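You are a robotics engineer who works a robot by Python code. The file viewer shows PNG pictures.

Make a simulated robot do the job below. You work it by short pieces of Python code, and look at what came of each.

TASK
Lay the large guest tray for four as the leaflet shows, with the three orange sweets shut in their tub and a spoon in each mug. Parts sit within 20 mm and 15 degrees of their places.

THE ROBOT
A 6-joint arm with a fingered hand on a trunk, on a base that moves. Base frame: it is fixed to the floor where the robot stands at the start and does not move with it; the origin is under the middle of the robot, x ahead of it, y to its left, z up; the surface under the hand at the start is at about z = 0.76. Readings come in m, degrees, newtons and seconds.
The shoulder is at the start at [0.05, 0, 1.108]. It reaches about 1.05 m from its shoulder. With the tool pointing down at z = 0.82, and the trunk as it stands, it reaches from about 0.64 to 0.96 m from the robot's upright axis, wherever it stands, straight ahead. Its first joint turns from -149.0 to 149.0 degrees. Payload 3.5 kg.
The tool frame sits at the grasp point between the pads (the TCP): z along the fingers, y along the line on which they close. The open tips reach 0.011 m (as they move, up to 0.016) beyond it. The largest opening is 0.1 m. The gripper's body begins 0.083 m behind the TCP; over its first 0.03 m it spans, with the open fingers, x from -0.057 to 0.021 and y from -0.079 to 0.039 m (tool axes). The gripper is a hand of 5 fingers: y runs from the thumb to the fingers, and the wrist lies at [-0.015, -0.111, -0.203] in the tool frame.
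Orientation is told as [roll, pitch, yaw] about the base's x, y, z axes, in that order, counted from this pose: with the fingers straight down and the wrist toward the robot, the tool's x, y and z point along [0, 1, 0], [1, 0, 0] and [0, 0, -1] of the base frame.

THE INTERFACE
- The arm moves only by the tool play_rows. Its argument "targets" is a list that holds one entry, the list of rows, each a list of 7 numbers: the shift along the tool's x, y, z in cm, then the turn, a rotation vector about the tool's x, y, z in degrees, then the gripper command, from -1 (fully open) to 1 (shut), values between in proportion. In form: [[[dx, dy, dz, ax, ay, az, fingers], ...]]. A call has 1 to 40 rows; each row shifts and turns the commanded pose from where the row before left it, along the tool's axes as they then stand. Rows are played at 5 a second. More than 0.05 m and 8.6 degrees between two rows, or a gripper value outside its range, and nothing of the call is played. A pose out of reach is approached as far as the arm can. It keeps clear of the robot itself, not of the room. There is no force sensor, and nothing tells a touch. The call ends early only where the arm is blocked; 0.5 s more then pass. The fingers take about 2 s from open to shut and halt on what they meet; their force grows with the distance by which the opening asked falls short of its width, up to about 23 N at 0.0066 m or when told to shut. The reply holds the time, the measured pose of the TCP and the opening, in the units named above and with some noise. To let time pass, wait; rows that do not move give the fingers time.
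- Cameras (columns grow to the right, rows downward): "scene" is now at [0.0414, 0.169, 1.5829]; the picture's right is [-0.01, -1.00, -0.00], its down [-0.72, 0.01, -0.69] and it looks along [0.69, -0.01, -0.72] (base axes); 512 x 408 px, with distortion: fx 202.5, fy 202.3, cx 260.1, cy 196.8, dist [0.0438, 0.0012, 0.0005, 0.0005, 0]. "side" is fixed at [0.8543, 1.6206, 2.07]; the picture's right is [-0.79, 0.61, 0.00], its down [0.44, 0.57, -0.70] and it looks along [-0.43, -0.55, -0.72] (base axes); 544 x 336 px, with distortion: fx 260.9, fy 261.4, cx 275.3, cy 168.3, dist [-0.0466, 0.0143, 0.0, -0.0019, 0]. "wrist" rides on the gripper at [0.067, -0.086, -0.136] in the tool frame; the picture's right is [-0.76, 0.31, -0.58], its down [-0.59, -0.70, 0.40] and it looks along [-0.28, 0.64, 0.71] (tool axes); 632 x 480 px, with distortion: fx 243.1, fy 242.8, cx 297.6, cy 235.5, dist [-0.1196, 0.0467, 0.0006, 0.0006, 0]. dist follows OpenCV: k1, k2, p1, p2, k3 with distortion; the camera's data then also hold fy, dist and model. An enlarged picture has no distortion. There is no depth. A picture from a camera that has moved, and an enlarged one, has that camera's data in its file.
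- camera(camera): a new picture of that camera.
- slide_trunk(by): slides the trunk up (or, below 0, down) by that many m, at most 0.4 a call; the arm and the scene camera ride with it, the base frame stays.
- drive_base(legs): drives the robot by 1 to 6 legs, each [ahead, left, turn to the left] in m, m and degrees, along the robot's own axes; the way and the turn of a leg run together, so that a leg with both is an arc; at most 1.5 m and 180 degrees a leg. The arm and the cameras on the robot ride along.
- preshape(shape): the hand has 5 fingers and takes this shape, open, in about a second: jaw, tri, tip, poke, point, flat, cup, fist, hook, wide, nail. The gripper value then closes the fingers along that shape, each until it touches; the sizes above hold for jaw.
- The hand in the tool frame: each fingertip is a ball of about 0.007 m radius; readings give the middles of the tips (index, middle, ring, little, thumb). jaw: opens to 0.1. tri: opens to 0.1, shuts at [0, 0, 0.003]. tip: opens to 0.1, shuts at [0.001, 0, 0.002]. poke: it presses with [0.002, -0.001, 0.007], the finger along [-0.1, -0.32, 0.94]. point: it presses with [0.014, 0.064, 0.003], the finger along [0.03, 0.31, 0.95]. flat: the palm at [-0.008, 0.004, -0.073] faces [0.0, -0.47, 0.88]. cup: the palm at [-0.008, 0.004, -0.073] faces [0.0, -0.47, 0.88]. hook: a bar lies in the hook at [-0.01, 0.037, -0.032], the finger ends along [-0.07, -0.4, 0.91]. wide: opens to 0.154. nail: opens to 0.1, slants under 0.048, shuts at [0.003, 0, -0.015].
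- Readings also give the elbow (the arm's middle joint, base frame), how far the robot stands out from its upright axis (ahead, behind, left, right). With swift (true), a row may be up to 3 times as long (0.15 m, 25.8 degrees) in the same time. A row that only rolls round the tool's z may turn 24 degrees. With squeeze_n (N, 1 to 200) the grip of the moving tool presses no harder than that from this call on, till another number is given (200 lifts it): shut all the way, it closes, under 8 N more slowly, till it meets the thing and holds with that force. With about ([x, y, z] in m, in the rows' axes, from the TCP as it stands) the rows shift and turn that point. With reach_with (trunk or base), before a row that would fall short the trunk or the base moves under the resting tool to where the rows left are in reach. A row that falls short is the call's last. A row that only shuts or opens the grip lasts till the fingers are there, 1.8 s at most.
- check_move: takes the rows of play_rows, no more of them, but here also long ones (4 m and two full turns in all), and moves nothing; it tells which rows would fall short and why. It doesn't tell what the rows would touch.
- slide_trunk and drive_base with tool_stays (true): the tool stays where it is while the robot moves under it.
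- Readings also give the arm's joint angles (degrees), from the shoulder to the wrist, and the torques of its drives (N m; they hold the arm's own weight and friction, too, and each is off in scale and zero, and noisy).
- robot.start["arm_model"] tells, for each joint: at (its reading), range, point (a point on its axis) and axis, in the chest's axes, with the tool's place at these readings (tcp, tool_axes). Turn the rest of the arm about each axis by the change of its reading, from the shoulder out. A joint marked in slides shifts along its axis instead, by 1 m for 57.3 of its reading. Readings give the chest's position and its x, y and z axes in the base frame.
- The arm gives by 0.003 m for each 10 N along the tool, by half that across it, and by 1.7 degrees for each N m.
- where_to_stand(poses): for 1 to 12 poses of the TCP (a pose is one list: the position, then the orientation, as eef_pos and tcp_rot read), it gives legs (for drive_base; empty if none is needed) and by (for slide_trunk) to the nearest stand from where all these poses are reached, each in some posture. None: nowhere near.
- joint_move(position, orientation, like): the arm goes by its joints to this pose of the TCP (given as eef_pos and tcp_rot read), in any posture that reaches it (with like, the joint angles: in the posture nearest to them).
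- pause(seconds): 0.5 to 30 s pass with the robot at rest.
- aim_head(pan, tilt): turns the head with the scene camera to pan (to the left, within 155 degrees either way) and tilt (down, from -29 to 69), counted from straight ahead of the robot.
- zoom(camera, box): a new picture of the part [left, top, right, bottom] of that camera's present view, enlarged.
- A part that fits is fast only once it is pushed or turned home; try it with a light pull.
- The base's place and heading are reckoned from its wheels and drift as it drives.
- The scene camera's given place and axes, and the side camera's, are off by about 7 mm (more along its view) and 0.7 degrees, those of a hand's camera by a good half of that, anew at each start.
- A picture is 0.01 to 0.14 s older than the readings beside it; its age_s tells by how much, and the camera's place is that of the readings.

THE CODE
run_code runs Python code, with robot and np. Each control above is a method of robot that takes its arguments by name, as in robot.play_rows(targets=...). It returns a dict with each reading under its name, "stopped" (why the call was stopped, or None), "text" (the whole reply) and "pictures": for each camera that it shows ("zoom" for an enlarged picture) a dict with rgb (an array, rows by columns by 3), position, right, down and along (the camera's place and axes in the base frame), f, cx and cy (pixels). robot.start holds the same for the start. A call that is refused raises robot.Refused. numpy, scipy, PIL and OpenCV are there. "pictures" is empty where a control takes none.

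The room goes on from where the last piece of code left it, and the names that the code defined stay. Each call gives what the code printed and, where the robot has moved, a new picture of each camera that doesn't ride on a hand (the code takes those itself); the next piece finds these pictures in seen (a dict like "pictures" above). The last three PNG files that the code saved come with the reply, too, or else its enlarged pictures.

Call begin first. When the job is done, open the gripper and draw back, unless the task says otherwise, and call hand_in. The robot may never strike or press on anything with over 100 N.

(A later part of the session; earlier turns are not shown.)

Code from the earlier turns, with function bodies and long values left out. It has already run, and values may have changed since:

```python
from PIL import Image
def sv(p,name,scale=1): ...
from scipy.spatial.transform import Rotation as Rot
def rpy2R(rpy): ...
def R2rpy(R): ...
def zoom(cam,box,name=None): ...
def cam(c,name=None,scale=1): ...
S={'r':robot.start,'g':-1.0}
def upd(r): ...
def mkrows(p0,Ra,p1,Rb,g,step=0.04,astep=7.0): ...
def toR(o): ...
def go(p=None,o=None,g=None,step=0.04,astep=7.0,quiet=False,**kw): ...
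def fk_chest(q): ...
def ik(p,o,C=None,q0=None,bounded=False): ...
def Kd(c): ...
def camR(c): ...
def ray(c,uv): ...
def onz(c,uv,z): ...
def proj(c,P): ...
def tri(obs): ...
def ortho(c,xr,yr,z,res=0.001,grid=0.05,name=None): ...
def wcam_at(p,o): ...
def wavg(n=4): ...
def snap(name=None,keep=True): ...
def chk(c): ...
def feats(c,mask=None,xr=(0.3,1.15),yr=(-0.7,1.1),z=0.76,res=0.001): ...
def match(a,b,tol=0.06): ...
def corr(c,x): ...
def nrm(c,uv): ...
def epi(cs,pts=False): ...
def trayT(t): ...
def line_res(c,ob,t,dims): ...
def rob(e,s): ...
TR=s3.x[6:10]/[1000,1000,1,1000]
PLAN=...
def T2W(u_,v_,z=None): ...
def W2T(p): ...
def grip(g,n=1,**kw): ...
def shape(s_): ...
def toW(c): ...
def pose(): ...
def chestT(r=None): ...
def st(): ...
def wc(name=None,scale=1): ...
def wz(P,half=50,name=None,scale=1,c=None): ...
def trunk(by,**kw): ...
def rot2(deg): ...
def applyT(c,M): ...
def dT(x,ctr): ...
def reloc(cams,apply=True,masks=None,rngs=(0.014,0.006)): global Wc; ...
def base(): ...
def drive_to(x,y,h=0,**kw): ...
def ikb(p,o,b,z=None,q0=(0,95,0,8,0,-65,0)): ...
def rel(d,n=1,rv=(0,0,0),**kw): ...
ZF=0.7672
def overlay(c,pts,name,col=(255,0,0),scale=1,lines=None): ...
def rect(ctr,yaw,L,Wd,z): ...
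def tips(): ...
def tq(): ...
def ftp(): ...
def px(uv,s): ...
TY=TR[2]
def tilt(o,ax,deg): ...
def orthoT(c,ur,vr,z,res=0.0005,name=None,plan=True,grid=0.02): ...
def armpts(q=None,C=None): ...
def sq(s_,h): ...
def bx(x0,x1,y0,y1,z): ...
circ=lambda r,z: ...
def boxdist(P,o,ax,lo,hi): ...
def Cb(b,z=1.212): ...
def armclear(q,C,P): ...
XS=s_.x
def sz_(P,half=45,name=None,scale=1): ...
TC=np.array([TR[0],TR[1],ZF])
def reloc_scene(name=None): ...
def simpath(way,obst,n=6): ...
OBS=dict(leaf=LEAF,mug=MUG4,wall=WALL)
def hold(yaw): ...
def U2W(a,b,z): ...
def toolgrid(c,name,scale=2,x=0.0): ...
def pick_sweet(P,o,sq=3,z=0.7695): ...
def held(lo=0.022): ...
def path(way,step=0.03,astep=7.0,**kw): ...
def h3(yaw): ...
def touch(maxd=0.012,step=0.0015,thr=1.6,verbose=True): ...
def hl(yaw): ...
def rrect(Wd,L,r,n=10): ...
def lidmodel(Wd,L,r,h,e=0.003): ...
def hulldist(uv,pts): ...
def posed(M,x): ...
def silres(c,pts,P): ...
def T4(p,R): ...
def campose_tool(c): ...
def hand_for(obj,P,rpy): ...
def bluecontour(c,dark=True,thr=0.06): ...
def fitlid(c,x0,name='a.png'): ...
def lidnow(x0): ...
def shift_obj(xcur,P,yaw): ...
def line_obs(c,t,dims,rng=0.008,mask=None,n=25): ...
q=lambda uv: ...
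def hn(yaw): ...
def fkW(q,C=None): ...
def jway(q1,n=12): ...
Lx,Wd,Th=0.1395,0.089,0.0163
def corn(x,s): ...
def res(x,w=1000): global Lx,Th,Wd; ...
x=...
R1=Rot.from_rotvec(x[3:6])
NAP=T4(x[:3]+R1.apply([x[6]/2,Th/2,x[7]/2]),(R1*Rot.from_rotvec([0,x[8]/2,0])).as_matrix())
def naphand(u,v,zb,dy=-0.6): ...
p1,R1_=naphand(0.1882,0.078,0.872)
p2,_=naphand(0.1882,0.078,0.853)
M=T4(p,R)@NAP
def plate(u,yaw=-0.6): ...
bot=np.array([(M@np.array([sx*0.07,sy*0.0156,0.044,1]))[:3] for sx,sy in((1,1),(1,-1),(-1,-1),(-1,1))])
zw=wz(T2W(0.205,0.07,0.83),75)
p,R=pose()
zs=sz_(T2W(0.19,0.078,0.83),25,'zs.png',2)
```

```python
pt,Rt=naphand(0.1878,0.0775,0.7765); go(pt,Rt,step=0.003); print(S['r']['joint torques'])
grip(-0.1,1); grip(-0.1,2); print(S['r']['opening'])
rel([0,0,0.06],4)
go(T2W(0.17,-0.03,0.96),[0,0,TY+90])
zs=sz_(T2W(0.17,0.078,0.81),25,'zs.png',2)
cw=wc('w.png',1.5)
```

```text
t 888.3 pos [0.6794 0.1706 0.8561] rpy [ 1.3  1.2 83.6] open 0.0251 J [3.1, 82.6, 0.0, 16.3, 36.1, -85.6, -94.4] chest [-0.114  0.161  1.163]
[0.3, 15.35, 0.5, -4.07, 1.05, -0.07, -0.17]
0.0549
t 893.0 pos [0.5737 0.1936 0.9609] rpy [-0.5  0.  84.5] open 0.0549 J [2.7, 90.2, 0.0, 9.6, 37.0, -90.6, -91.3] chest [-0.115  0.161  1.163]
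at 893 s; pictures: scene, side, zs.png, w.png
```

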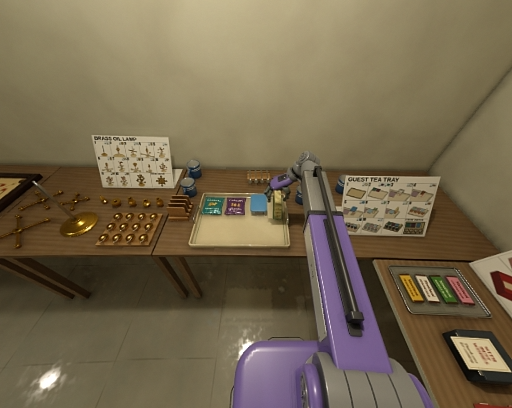

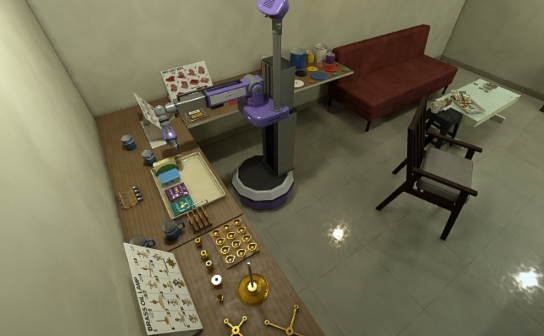

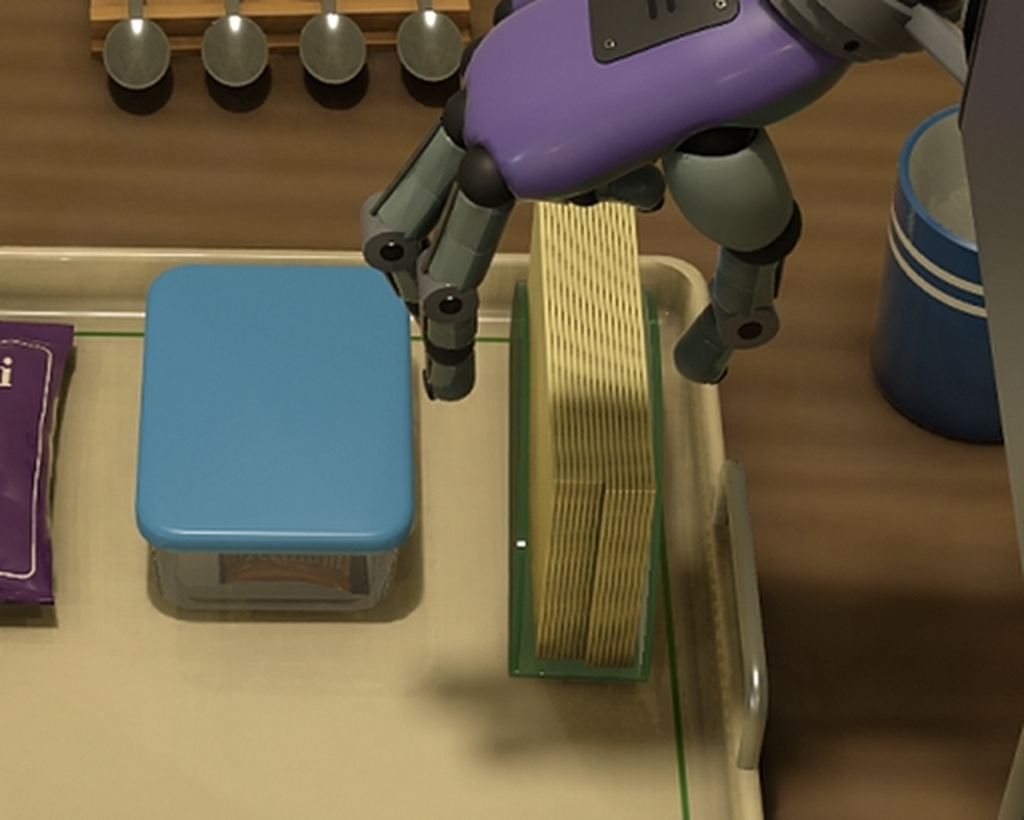

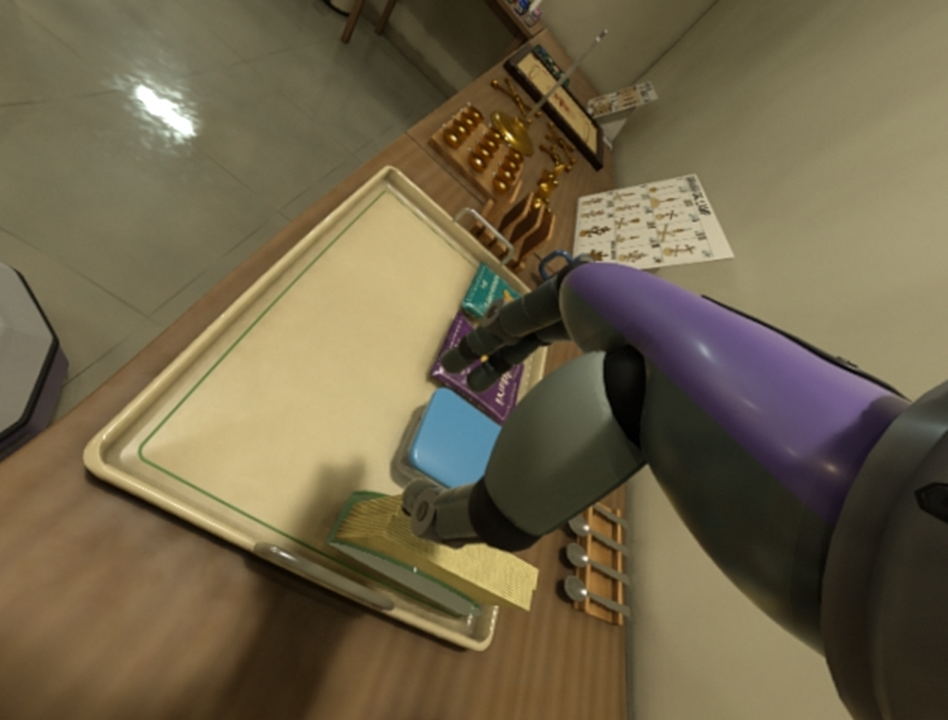

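```python
go([0.52,0.30,0.98],[0,0,TY+45])
z1=zoom('scene',[345,195,440,240]); sv(z1,'z1.png',2)
z2=sz_(np.array([0.70,0.70,0.80]),22,'z2.png',2)
z3=zoom('side',[175,195,225,240]); sv(z3,'z3.png',2)
```

```text
t 895.0 pos [0.5203 0.2998 0.9796] rpy [ 0.2  0.1 40.5] open 0.0549 J [-10.4, 92.4, 0.0, 2.0, 22.5, -62.4, -39.2] chest [-0.115  0.163  1.161]
at 895 s; pictures: scene, side, z1.png, z2.png, z3.png
```

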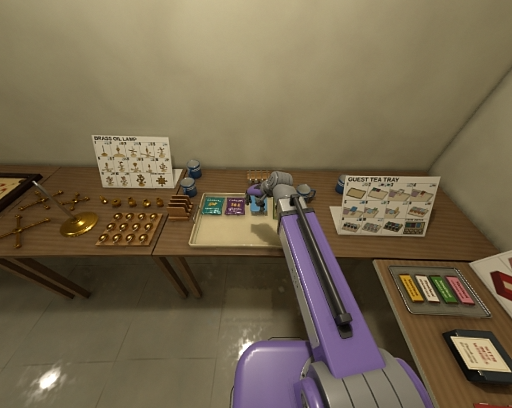

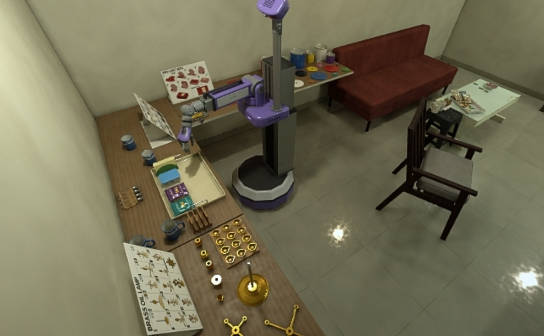

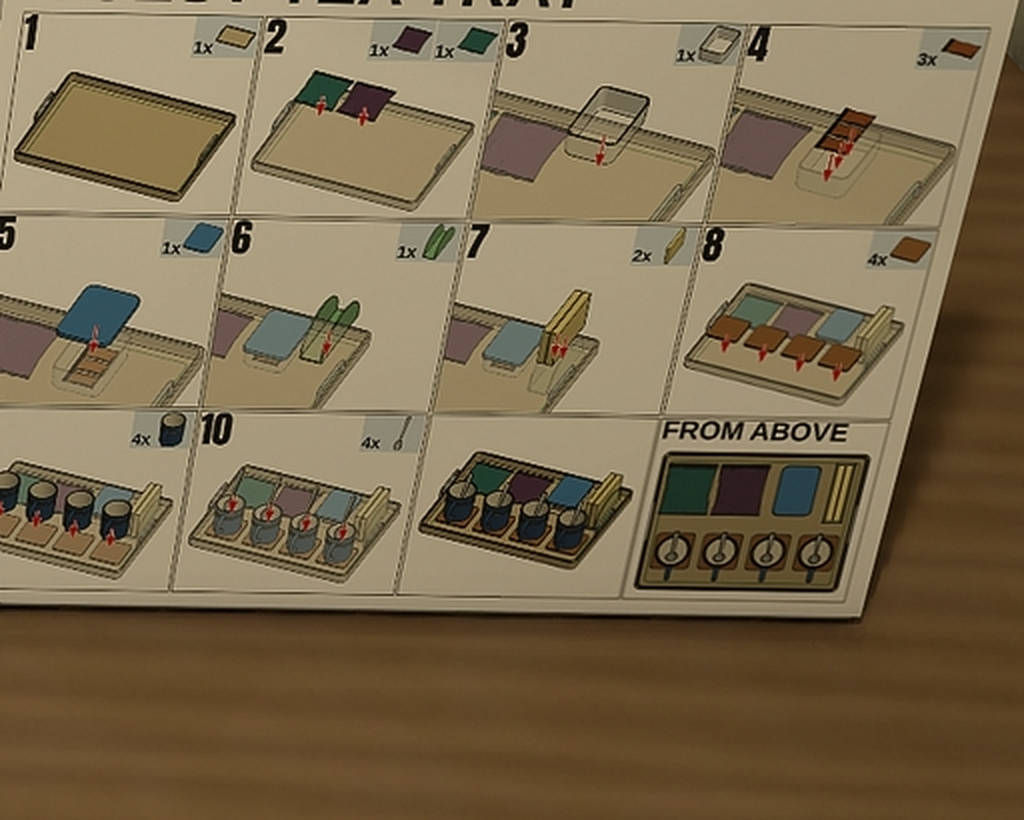

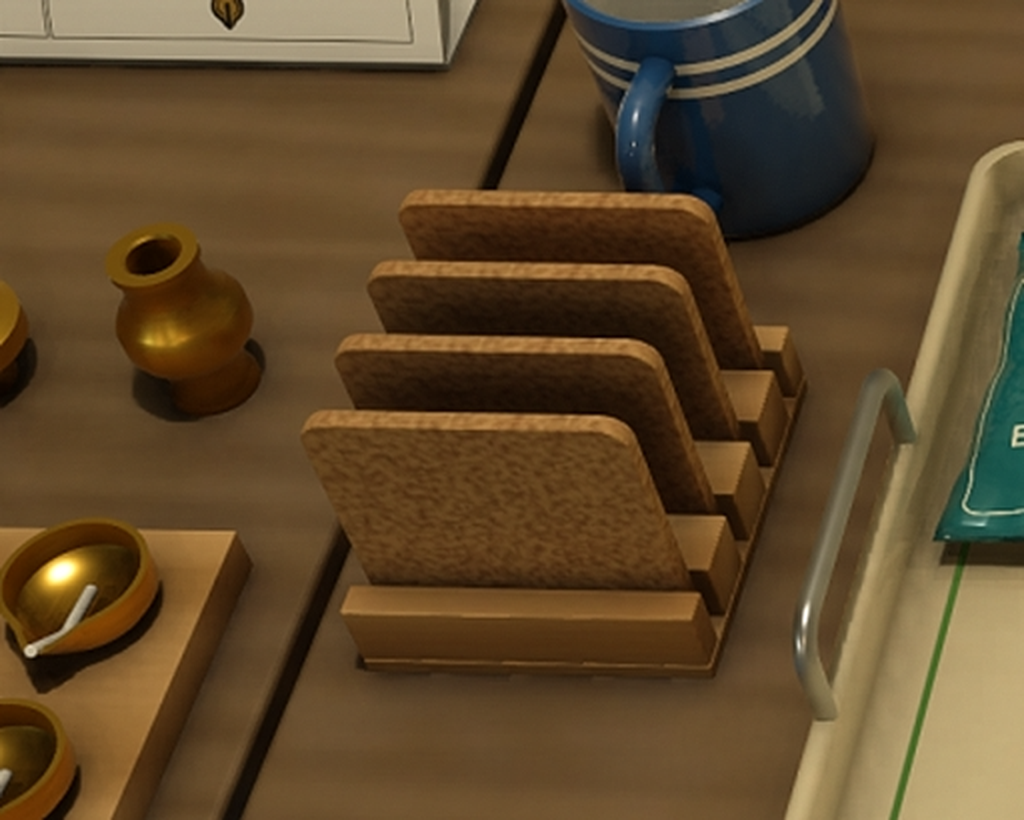

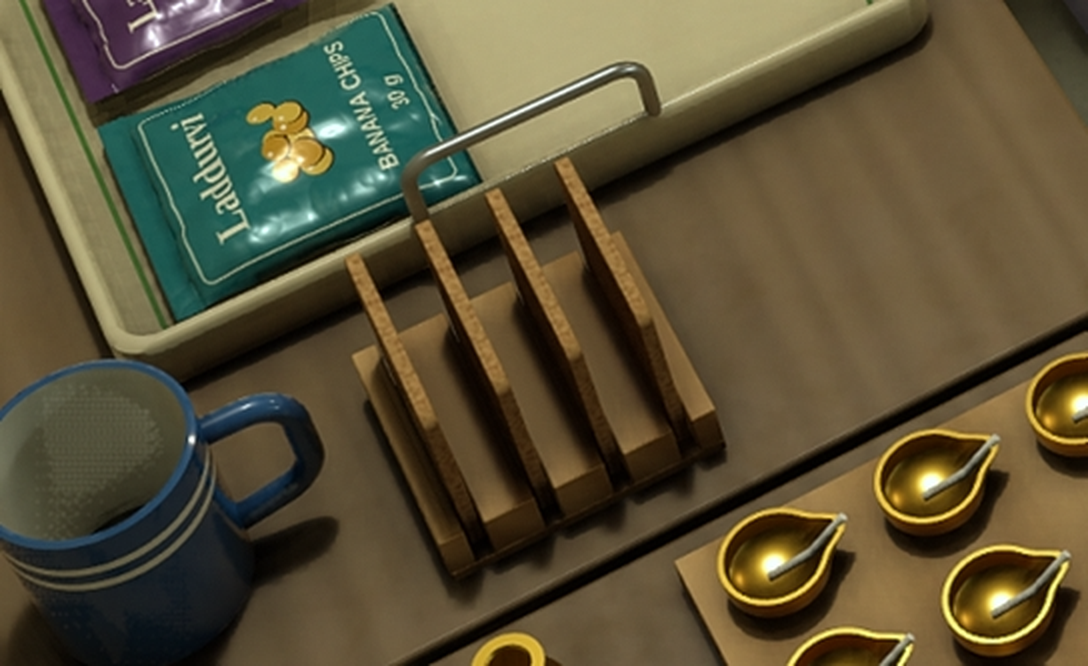

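```python
cs=toW(corr(cam('scene'),XS)); P=np.array([0.56,0.33,1.02])
xd=cs['position']-P; xd/=np.linalg.norm(xd)
yd=np.cross([0,0,-1],xd); yd/=np.linalg.norm(yd); zd=np.cross(xd,yd)
Rs=np.array([xd,yd,zd]).T; print(Rs.round(2),R2rpy(Rs))
print(ik(P,Rs))
for s_ in (1,-1):
    Rs2=np.array([-xd,-yd,zd]).T; print(ik(P,Rs2))
```

```text
[[-0.71 -0.01 -0.71]
 [-0.01  1.   -0.01]
 [ 0.71  0.   -0.71]] [45.1005  0.     90.4586]
(array([  -8.6,   89.4,    0. ,   17.4,   48.4, -121.1,  -56.2]), False)
(array([ -24.6,   90.9,    0. ,   18.9,  -33.9, -138.3,   78.4]), False)
(array([ -24.6,   90.9,    0. ,   18.9,  -33.9, -138.3,   78.4]), False)
at 895 s; pictures: none, as the robot has not moved
```

```python
P=np.array([0.50,0.42,1.06])
xd=cs['position']-P; xd/=np.linalg.norm(xd)
for ang in (30,45,60):
    yd=np.cross([0,0,-1],xd); yd/=np.linalg.norm(yd); zd=np.cross(xd,yd)
    Rs=tilt(np.array([xd,yd,zd]).T,'x',-ang)
    print(ang,Rs[:,2].round(2),ik(P,Rs))
```

```text
30 [-0.7   0.39 -0.6 ] (array([ -10.9,   87.7,    0. ,   12.6,   72.5, -108.4,  -49.9]), np.True_)
45 [-0.62  0.61 -0.49] (array([  -8.6,   84.2,    0. ,   10.6,   83.3, -100.3,  -50.9]), np.True_)
60 [-0.5   0.79 -0.35] (array([ -7.4,  80.1,   0. ,   8.5,  94.6, -92.2, -53.9]), np.True_)
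at 895 s; pictures: none, as the robot has not moved
```

```python
yd=np.cross([0,0,-1],xd); yd/=np.linalg.norm(yd); zd=np.cross(xd,yd)
Rs=tilt(np.array([xd,yd,zd]).T,'x',-35)
go([0.52,0.36,1.05],[0,0,60])
q1,ok=ik(P,Rs); W=jway(q1,8); print(np.array([w[0] for w in W]).round(3)); path(W)
ims=[]
def gfor(op): return 1-2*op/0.1
def snap():
    p,R=pose(); z=sz_(p+R@np.array([0,0,-0.035]),24); toolgrid(z,'t.png',1.3); return np.array(Image.open('t.png'))[...,:3]
from PIL import Image
robot.play_rows(targets=[[[0,0,0,0,0,0,-0.1]]],squeeze_n=10)
for op in (0.05,0.014):
    grip(gfor(op),1); grip(gfor(op),1); print(op,S['r']['opening'],S['r']['fingertips']); ims.append(snap())
shape('tip')
for op in (0.05,0.014):
    grip(gfor(op),1); grip(gfor(op),1); print(op,S['r']['opening'],S['r']['fingertips']); ims.append(snap())
sv(np.vstack([np.hstack(ims[:2]),np.hstack(ims[2:])]),'t.png')
```

```text
t 896.0 pos [0.5205 0.3608 1.0512] rpy [-0.1  0.1 59.9] open 0.0549 J [-14.3, 99.5, 0.0, 4.6, 28.2, -75.5, -51.0] chest [-0.115  0.163  1.161]
[[0.515 0.376 1.043]
 [0.509 0.39  1.039]
 [0.504 0.402 1.038]
 [0.501 0.412 1.04 ]
 [0.498 0.418 1.043]
 [0.497 0.422 1.048]
 [0.497 0.423 1.054]
 [0.5   0.42  1.06 ]]
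SHORT ["out of reach, approached as far as the arm can: row 15 (row 15: the arm would meet the robot's body; short by 0.004 m and 4.0 degrees)"]
t 899.2 pos [0.4977 0.4211 1.0511] rpy [ 44.5 -18.3  71.8] open 0.0549 J [-10.6, 88.5, 0.0, 10.7, 68.7, -100.8, -50.5] chest [-0.115  0.163  1.161]
0.05 0.0499 [[0.0094, 0.0321, 0.0046], [-0.0096, 0.0328, 0.0036], [-0.0223, -0.0174, -0.0407], [-0.0328, -0.0161, -0.048], [-0.0003, -0.0324, 0.0033]]
0.014 0.0129 [[0.0096, 0.0135, 0.0041], [-0.0094, 0.0142, 0.0043], [-0.0223, -0.0174, -0.0407], [-0.033, -0.0165, -0.0497], [0.0004, -0.0154, 0.0033]]
0.05 0.0501 [[-0.0009, 0.0311, 0.0049], [-0.0098, -0.0118, -0.0319], [-0.0236, -0.0172, -0.0406], [-0.033, -0.0165, -0.0497], [0.0002, -0.0327, 0.0032]]
0.014 0.0133 [[0.0004, 0.0136, 0.0027], [-0.0086, -0.0109, -0.0323], [-0.0236, -0.0172, -0.0406], [-0.0348, -0.0158, -0.0486], [-0.0002, -0.0145, 0.0026]]
at 908 s; pictures: scene, side, t.png
```

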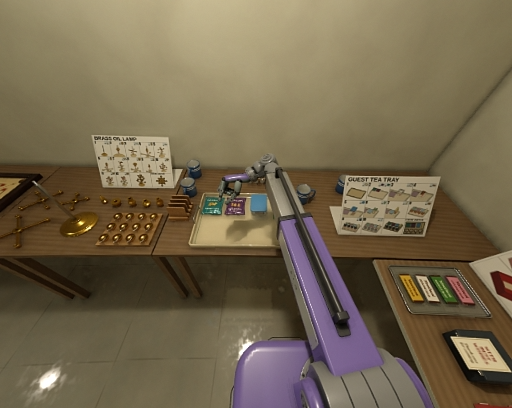

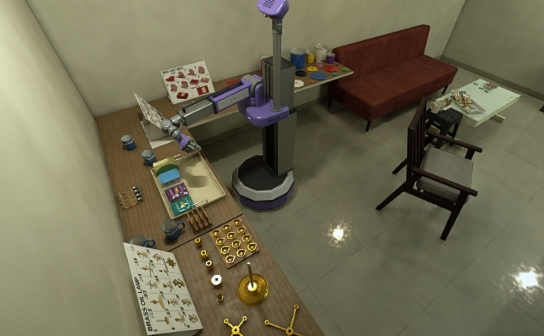

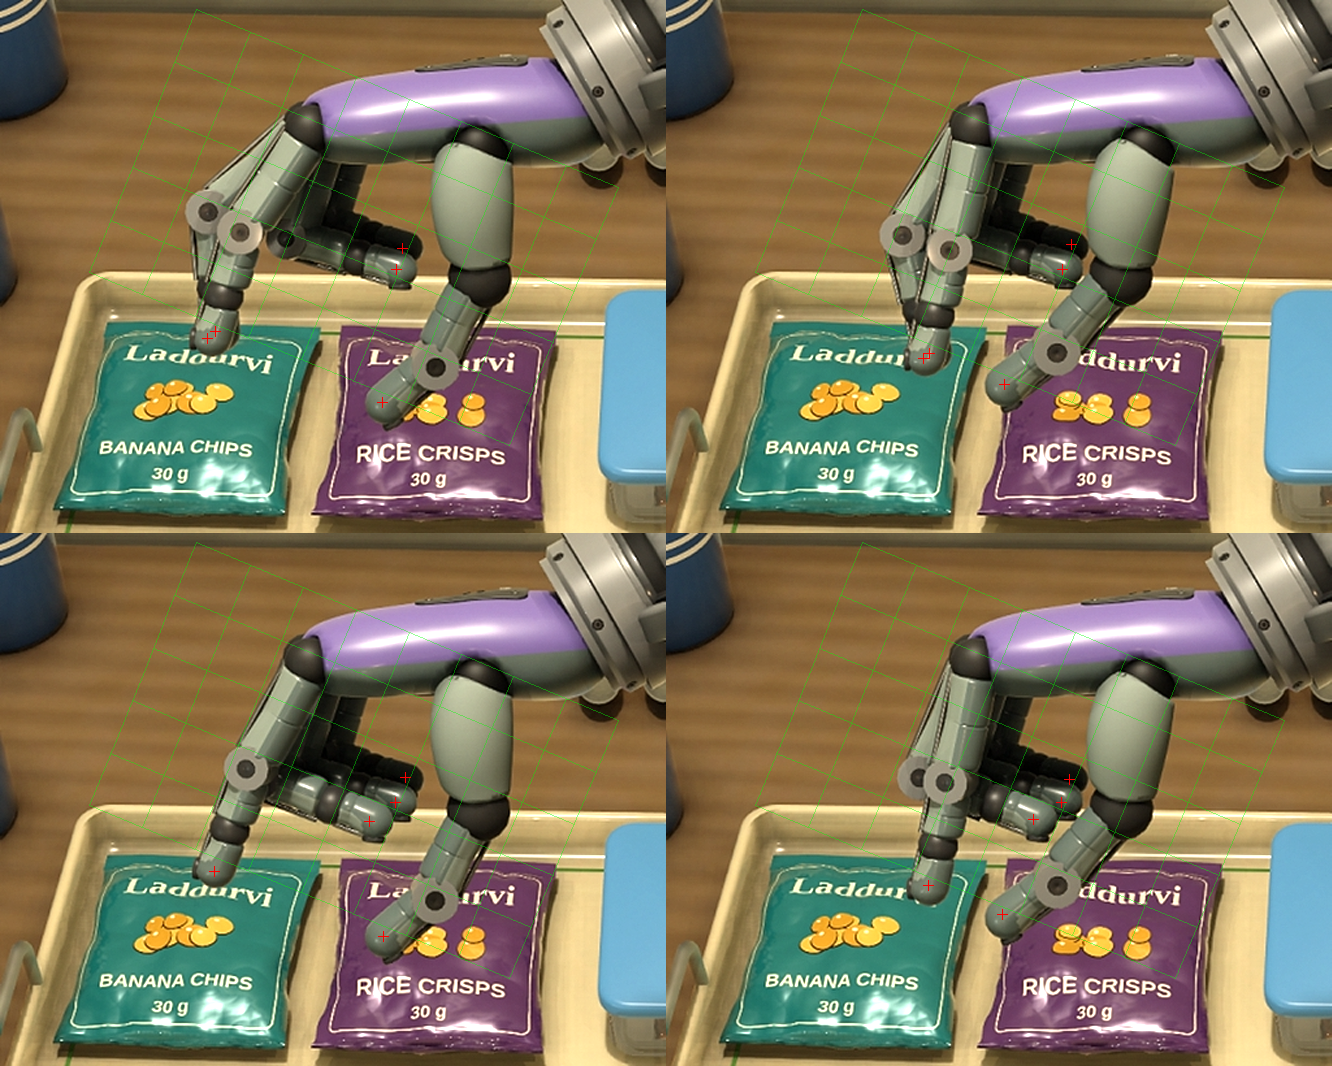

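```python
go([0.52,0.38,1.05],[0,0,50])
go([0.56,0.36,1.00],[0,0,TY])
drive_to(-0.10,0.42,-5); st()
go([0.60,0.66,0.93],[0,0,TY])
cs=sz_(TC+np.array([0.05,0,0]),70,'z.png',1.5); cw=wc('w.png',1.5)
reloc([cs,cw])
```

```text
t 910.0 pos [0.5192 0.3807 1.0507] rpy [ 0.5  0.3 49.8] open 0.0132 J [-17.6, 99.6, 0.0, 4.0, 22.6, -70.2, -38.3] chest [-0.115  0.163  1.161]
t 912.0 pos [0.5614 0.3595 1.0002] rpy [ 0.1 -0.4 -5. ] open 0.0132 J [-24.9, 94.3, 0.0, 4.1, -17.4, -60.9, 29.8] chest [-0.115  0.163  1.161]
base [-0.104  0.422] [-0.1012, 0.4234, -4.6]
t 914.1 pos [0.5752 0.6258 1.    ] rpy [ 0.  -0.4 -4.7] open 0.0132 J [-24.9, 94.3, 0.0, 4.1, -17.4, -60.9, 29.7] chest [-0.1    0.427  1.163]
t 915.2 pos [0.6008 0.6587 0.9298] rpy [-0.1 -0.1 -5.3] open 0.0132 J [-27.3, 87.2, 0.0, 6.2, -20.6, -55.3, 35.5] chest [-0.1    0.427  1.163]
reloc [ 1.4  -3.74  0.04] inliers R,L,back,front [19, 9, 4, 7] of 39 med 0.04
at 915 s; pictures: scene, side, z.png, w.png
```

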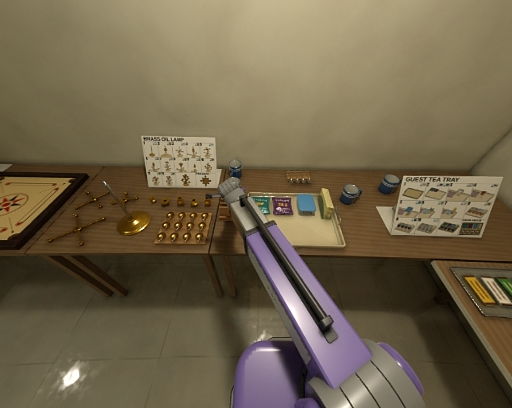

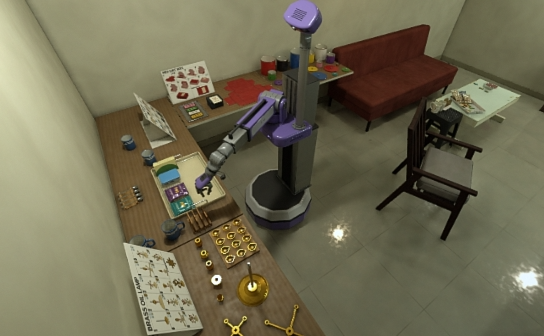

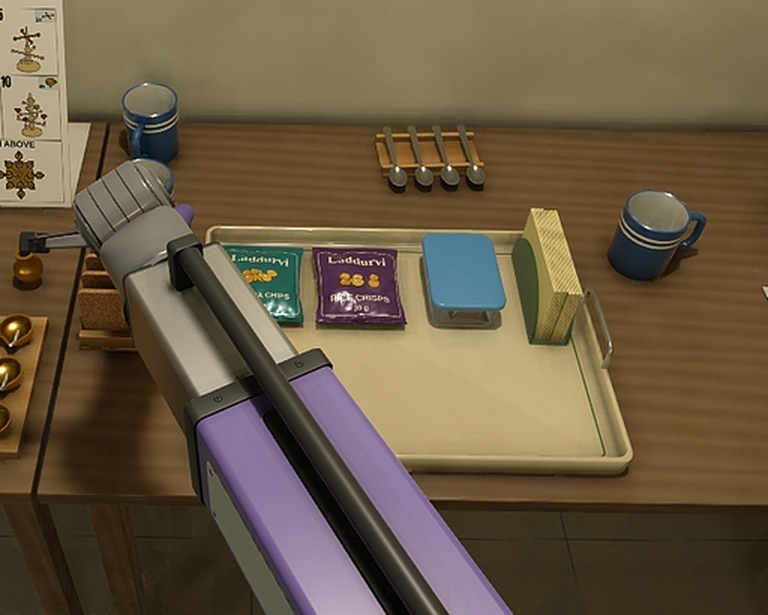

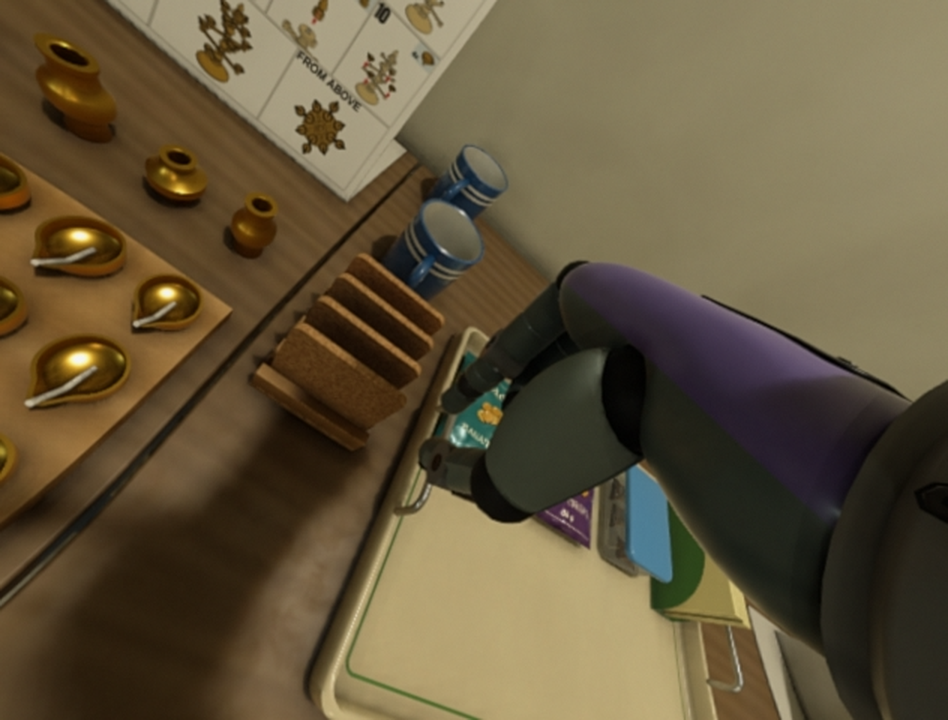

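```python
zA=wz(np.array([0.70,0.70,0.83]),75)
go([0.765,0.64,0.93],[0,0,TY])
zB=wz(np.array([0.70,0.70,0.83]),110,'zB.png',1.5)
rows=[]
for z in (0.850,0.856):
    a=ortho(zA,(0.61,0.79),(0.63,0.77),z,0.00033,0.01); b=ortho(zB,(0.61,0.79),(0.63,0.77),z,0.00033,0.01)
    rows.append(np.hstack([a,b]))
sv(np.clip(np.vstack(rows)*1.4,0,255).astype(np.uint8),'o.png')
```

```text
t 916.7 pos [0.7659 0.642  0.9301] rpy [ 0.3  0.1 -4.5] open 0.0132 J [-21.0, 87.9, 0.0, 14.6, -15.6, -54.0, 27.2] chest [-0.099  0.422  1.163]
at 917 s; pictures: scene, side, zB.png, o.png
```

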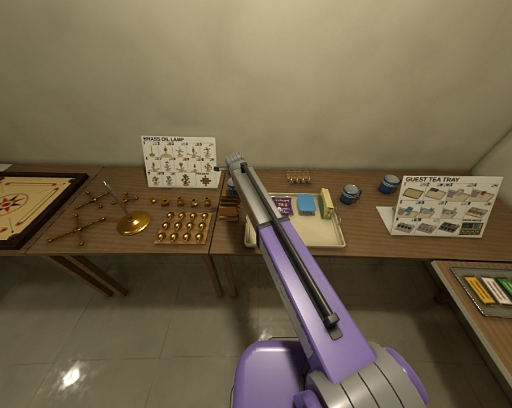

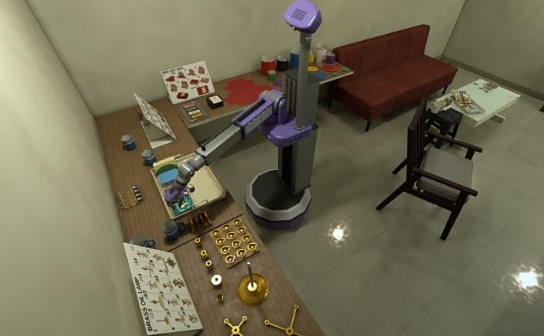

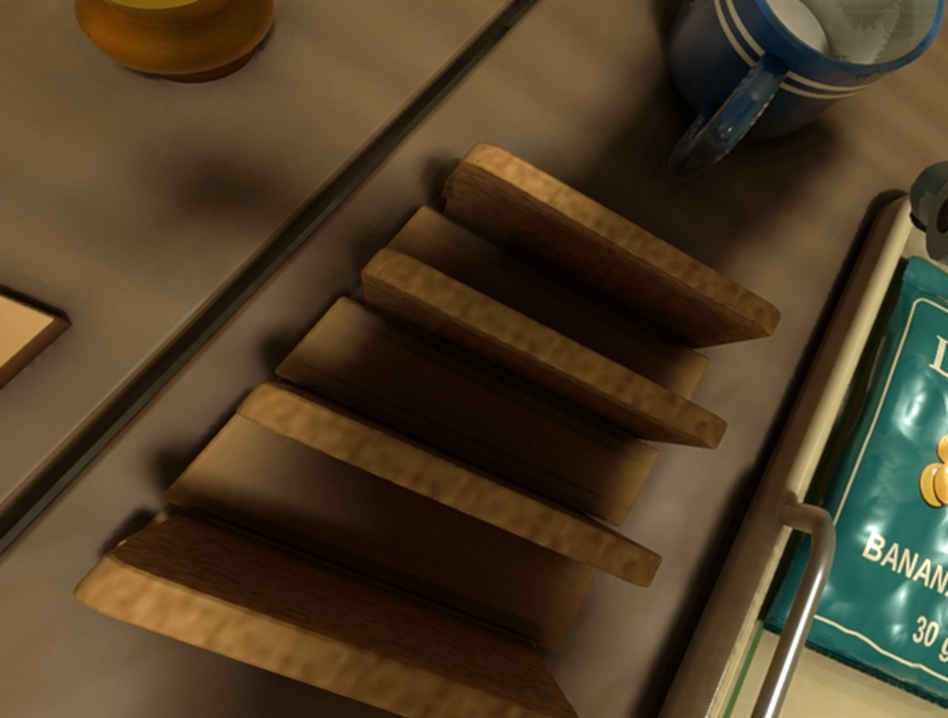

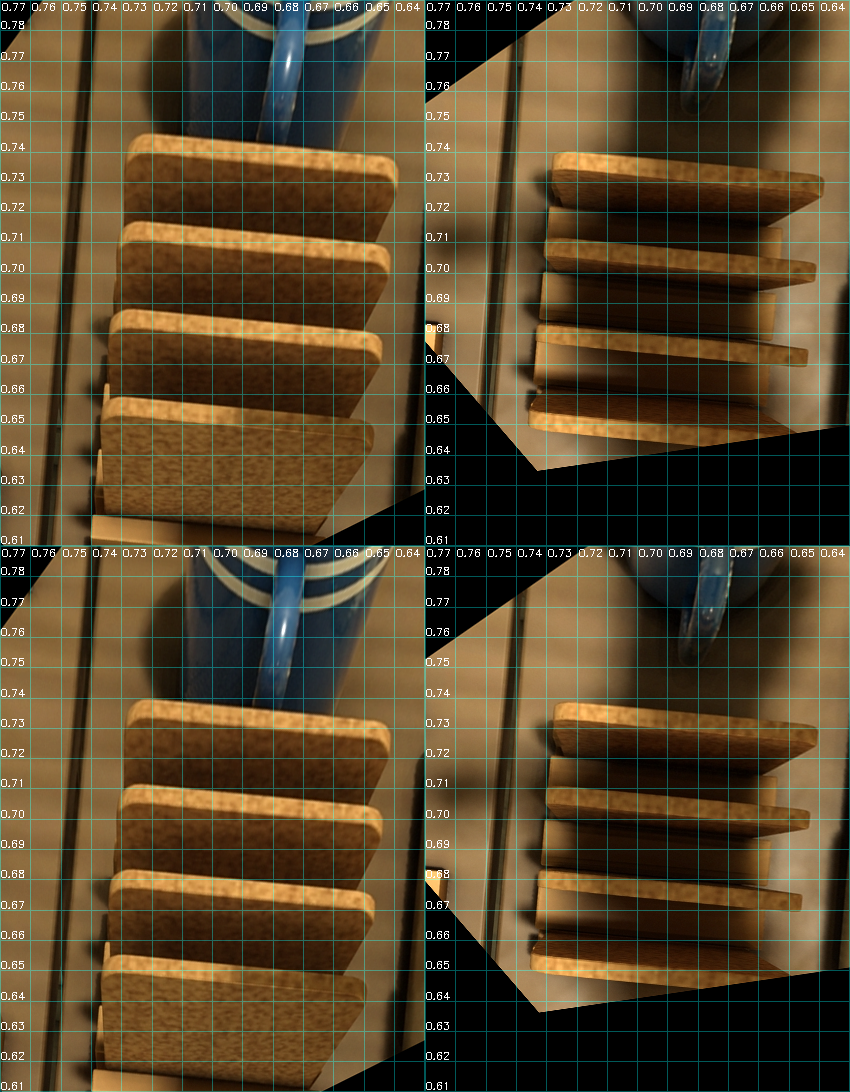

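```python
CO=[(0.6488,0.6918),(0.6762,0.6892),(0.7039,0.6865),(0.732,0.684)]; CY=-5.8
grip(gfor(0.017),1); grip(gfor(0.017),1); print(S['r']['opening'],S['r']['fingertips'])
def cohover(k,z): 
    R=rpy2R([0,0,CY]); return np.array([*CO[k],z])-R[:,1]*0.002,R
go(*cohover(0,0.90)); go(*cohover(0,0.868),step=0.012)
p,R=pose(); zw=wz(p+np.array([0,0,-0.015]),70)
overlay(zw,list(tips()),'zw.png',scale=1.6,lines=[rect(np.array(CO[k]),CY,0.006,0.09,0.854) for k in range(4)]);
zs=zoom('side',[175,195,225,240]); sv(zs,'z3.png',1.6)
```

```text
0.0159 [[0.0014, 0.0158, 0.0028], [-0.0086, -0.0109, -0.0323], [-0.0236, -0.0172, -0.0406], [-0.0348, -0.0158, -0.0486], [-0.0001, -0.0158, 0.0021]]
t 918.7 pos [0.6452 0.6901 0.9   ] rpy [-0.3 -0.1 -5.7] open 0.0159 J [-28.6, 84.8, 0.0, 9.4, -22.5, -53.9, 38.7] chest [-0.099  0.422  1.163]
t 919.8 pos [0.6482 0.6927 0.8677] rpy [ 0.   0.  -6.2] open 0.0159 J [-28.8, 82.1, 0.0, 9.8, -23.2, -51.5, 40.8] chest [-0.099  0.422  1.163]
at 920 s; pictures: scene, side, zw.png, z3.png
```

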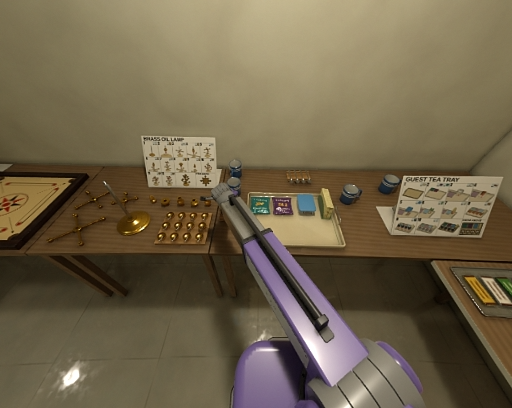

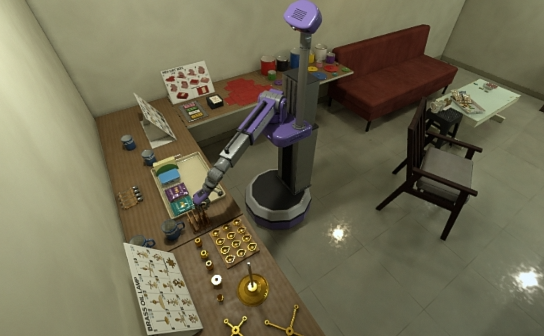

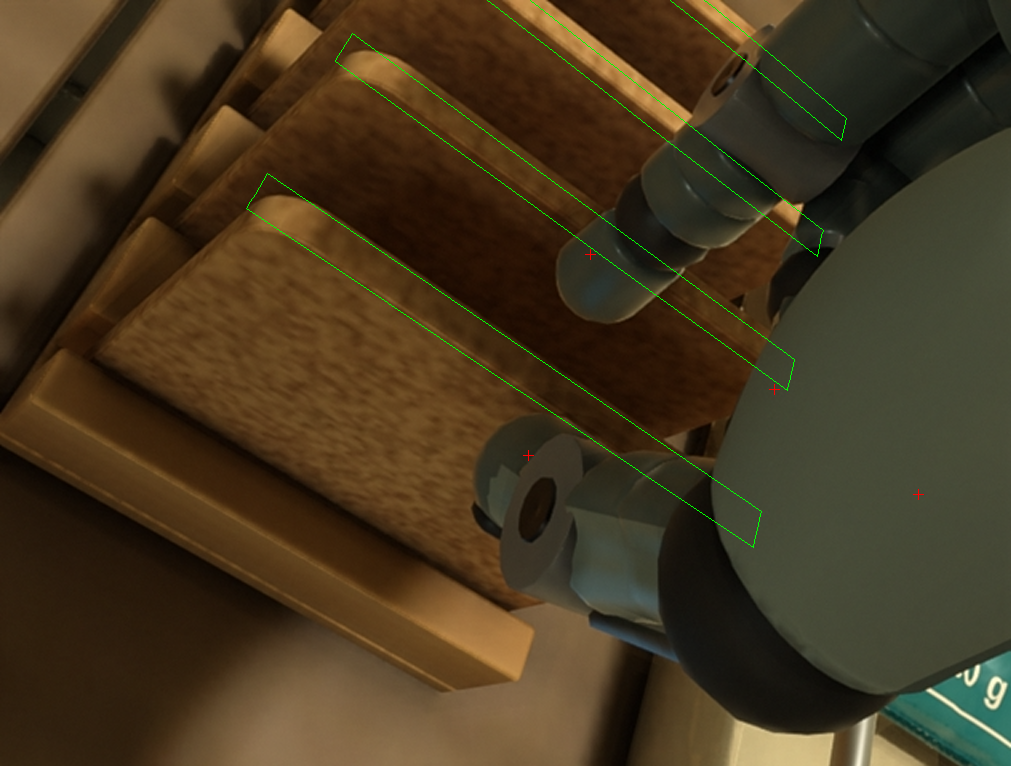

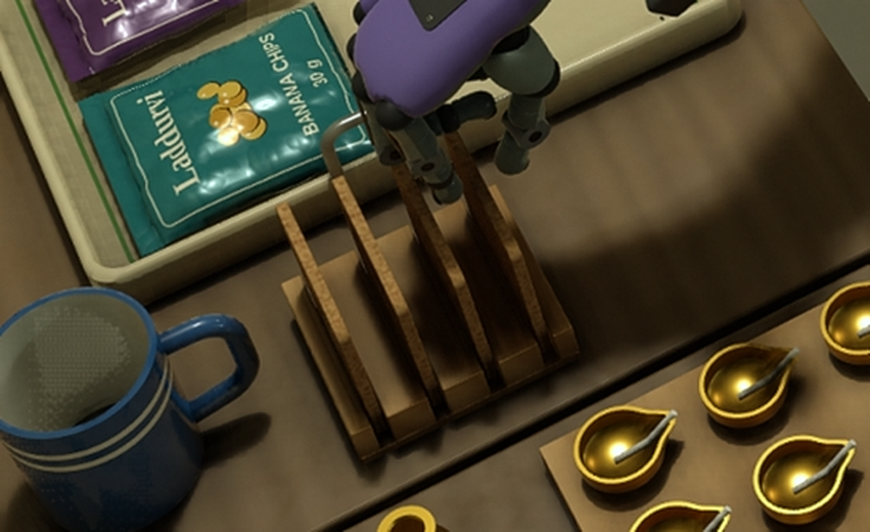

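```python
def cosnap(name='zw.png'):
    p,R=pose(); zw=wz(p+R@np.array([0,0,0.02]),85); sv(zw,name,1.4); return zw
def copick(k):
    go(*cohover(k,0.844),step=0.006); print(S['r']['joint torques'])
    grip(1,1,squeeze_n=8); grip(1,1); print('open',S['r']['opening'],S['r']['fingertips'][0],S['r']['fingertips'][4])
    z0=cosnap('zw0.png')
    rel([0,0,0.035],7); st()
    return cosnap()
zw=copick(0)
zs=zoom('side',[175,195,225,240]); sv(zs,'z3.png',1.6)
```

```text
t 921.0 pos [0.6462 0.6932 0.8449] rpy [ 0.1  0.1 -5.7] open 0.0159 J [-28.7, 80.0, 0.0, 9.9, -23.6, -49.5, 41.2] chest [-0.099  0.422  1.163]
[-0.06, 13.58, 0.26, -6.31, -0.4, 1.01, -0.08]
open 0.0007 [0.0023, 0.0091, 0.0025] [0.001, -0.0077, 0.0033]
t 925.3 pos [0.6457 0.6944 0.8795] rpy [ 0.1  0.1 -5.7] open 0.0008 J [-28.7, 83.1, 0.0, 9.7, -22.6, -52.3, 39.6] chest [-0.099  0.422  1.163]
at 925 s; pictures: scene, side, zw0.png, zw.png, z3.png
```

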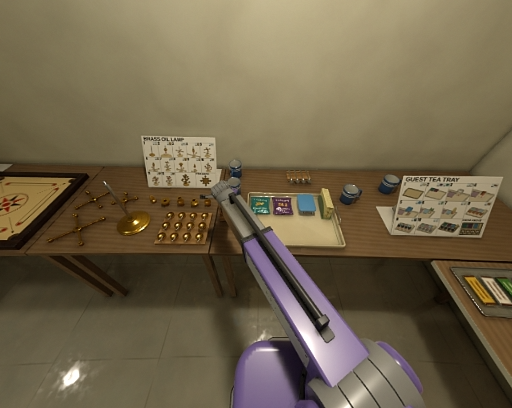

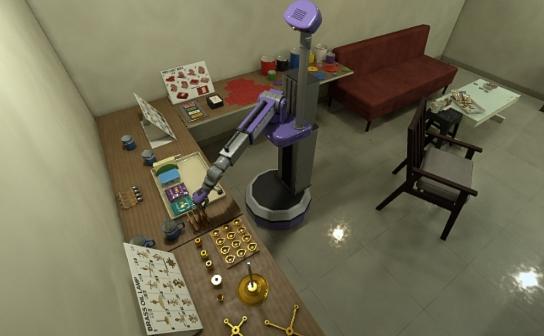

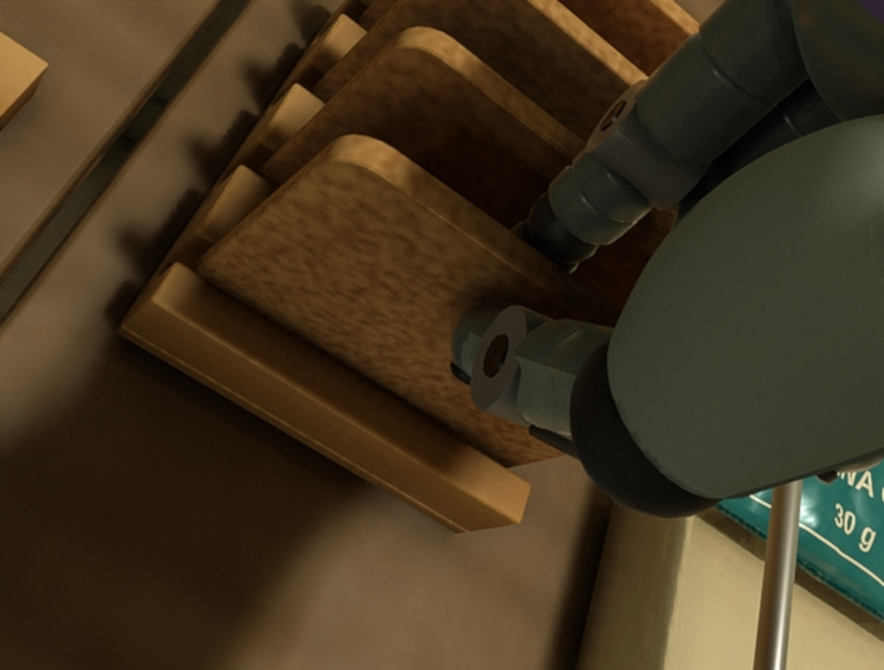

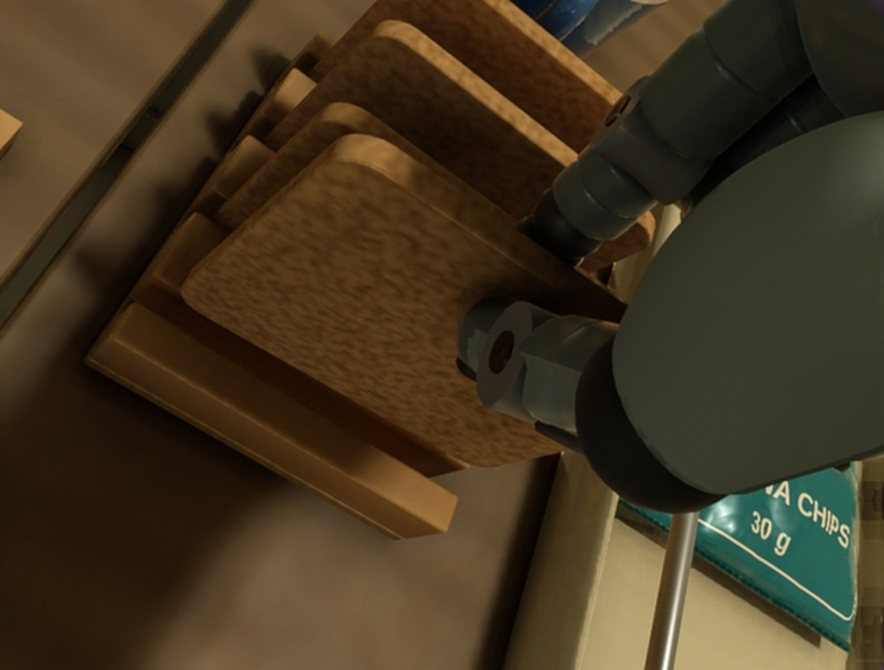

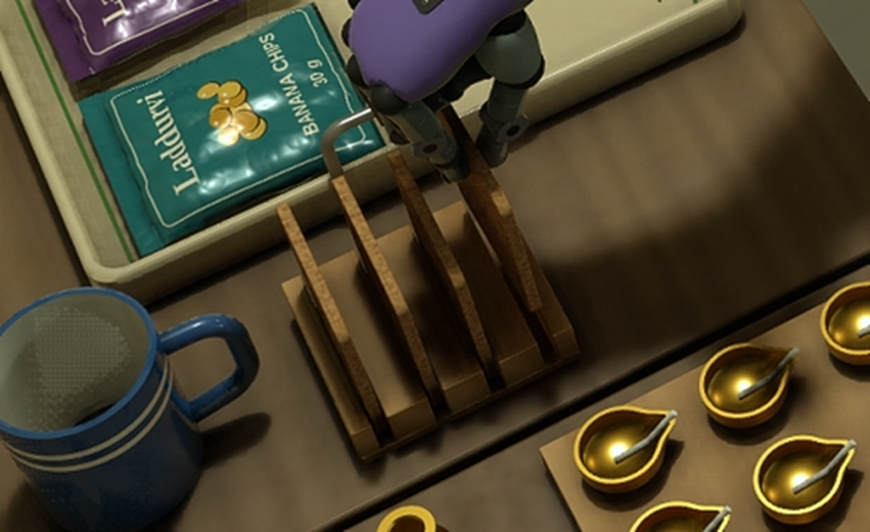

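```python
o_,U_,V_=trayT(TR); U_=np.array(U_); V_=np.array(V_); ZH=np.array([0,0,1.])
def layR(side,al=53):
    d=U_*side; a=np.radians(al); z=-np.cos(a)*d-np.sin(a)*ZH; y=np.sin(a)*d-np.cos(a)*ZH
    return np.array([np.cross(y,z),y,z]).T
def pivot(k,side): 
    u,v=PLAN[k]; return T2W(u-side*0.045,v,ZF)
print(PLAN.keys())
Rl=layR(1); bt=np.array([0.001,0.003,0.080])
pl=pivot('c1',1)-Rl@bt; print(pl,R2rpy(Rl))
way=[([0.646,0.693,0.93],[0,0,CY]),([0.58,0.53,0.93],[0,0,CY]),([0.56,0.53,0.90],[0,0,TY-90]),(pl+[0,0,0.02],Rl)]
if simpath(way+[(pl+[0,-0.04,-0.04],Rl)],OBS): path(way,step=0.02,astep=6)
p,R=pose()
cw=wc('w.png',1.5); zs=sz_(p+np.array([0,0.02,-0.03]),25,'zs.png',2); zw=cosnap()
```

```text
dict_keys(['green', 'purple', 'tub', 'holder', 'c1', 'c2', 'c3', 'c4'])
[0.56   0.5335 0.8329] [  0.      37.     -94.9762]
path ok True end q [ -8.   76.6   0.    7.4   0.1 -76.6  99.1] {'leaf': 0.509, 'mug': 0.635, 'wall': 0.363}
t 932.6 pos [0.5602 0.5329 0.852 ] rpy [  0.   37.2 -95.1] open 0.0008 J [-11.7, 82.5, 0.0, 7.0, 0.2, -82.3, 103.1] chest [-0.099  0.421  1.162]
at 933 s; pictures: scene, side, w.png, zs.png, zw.png
```

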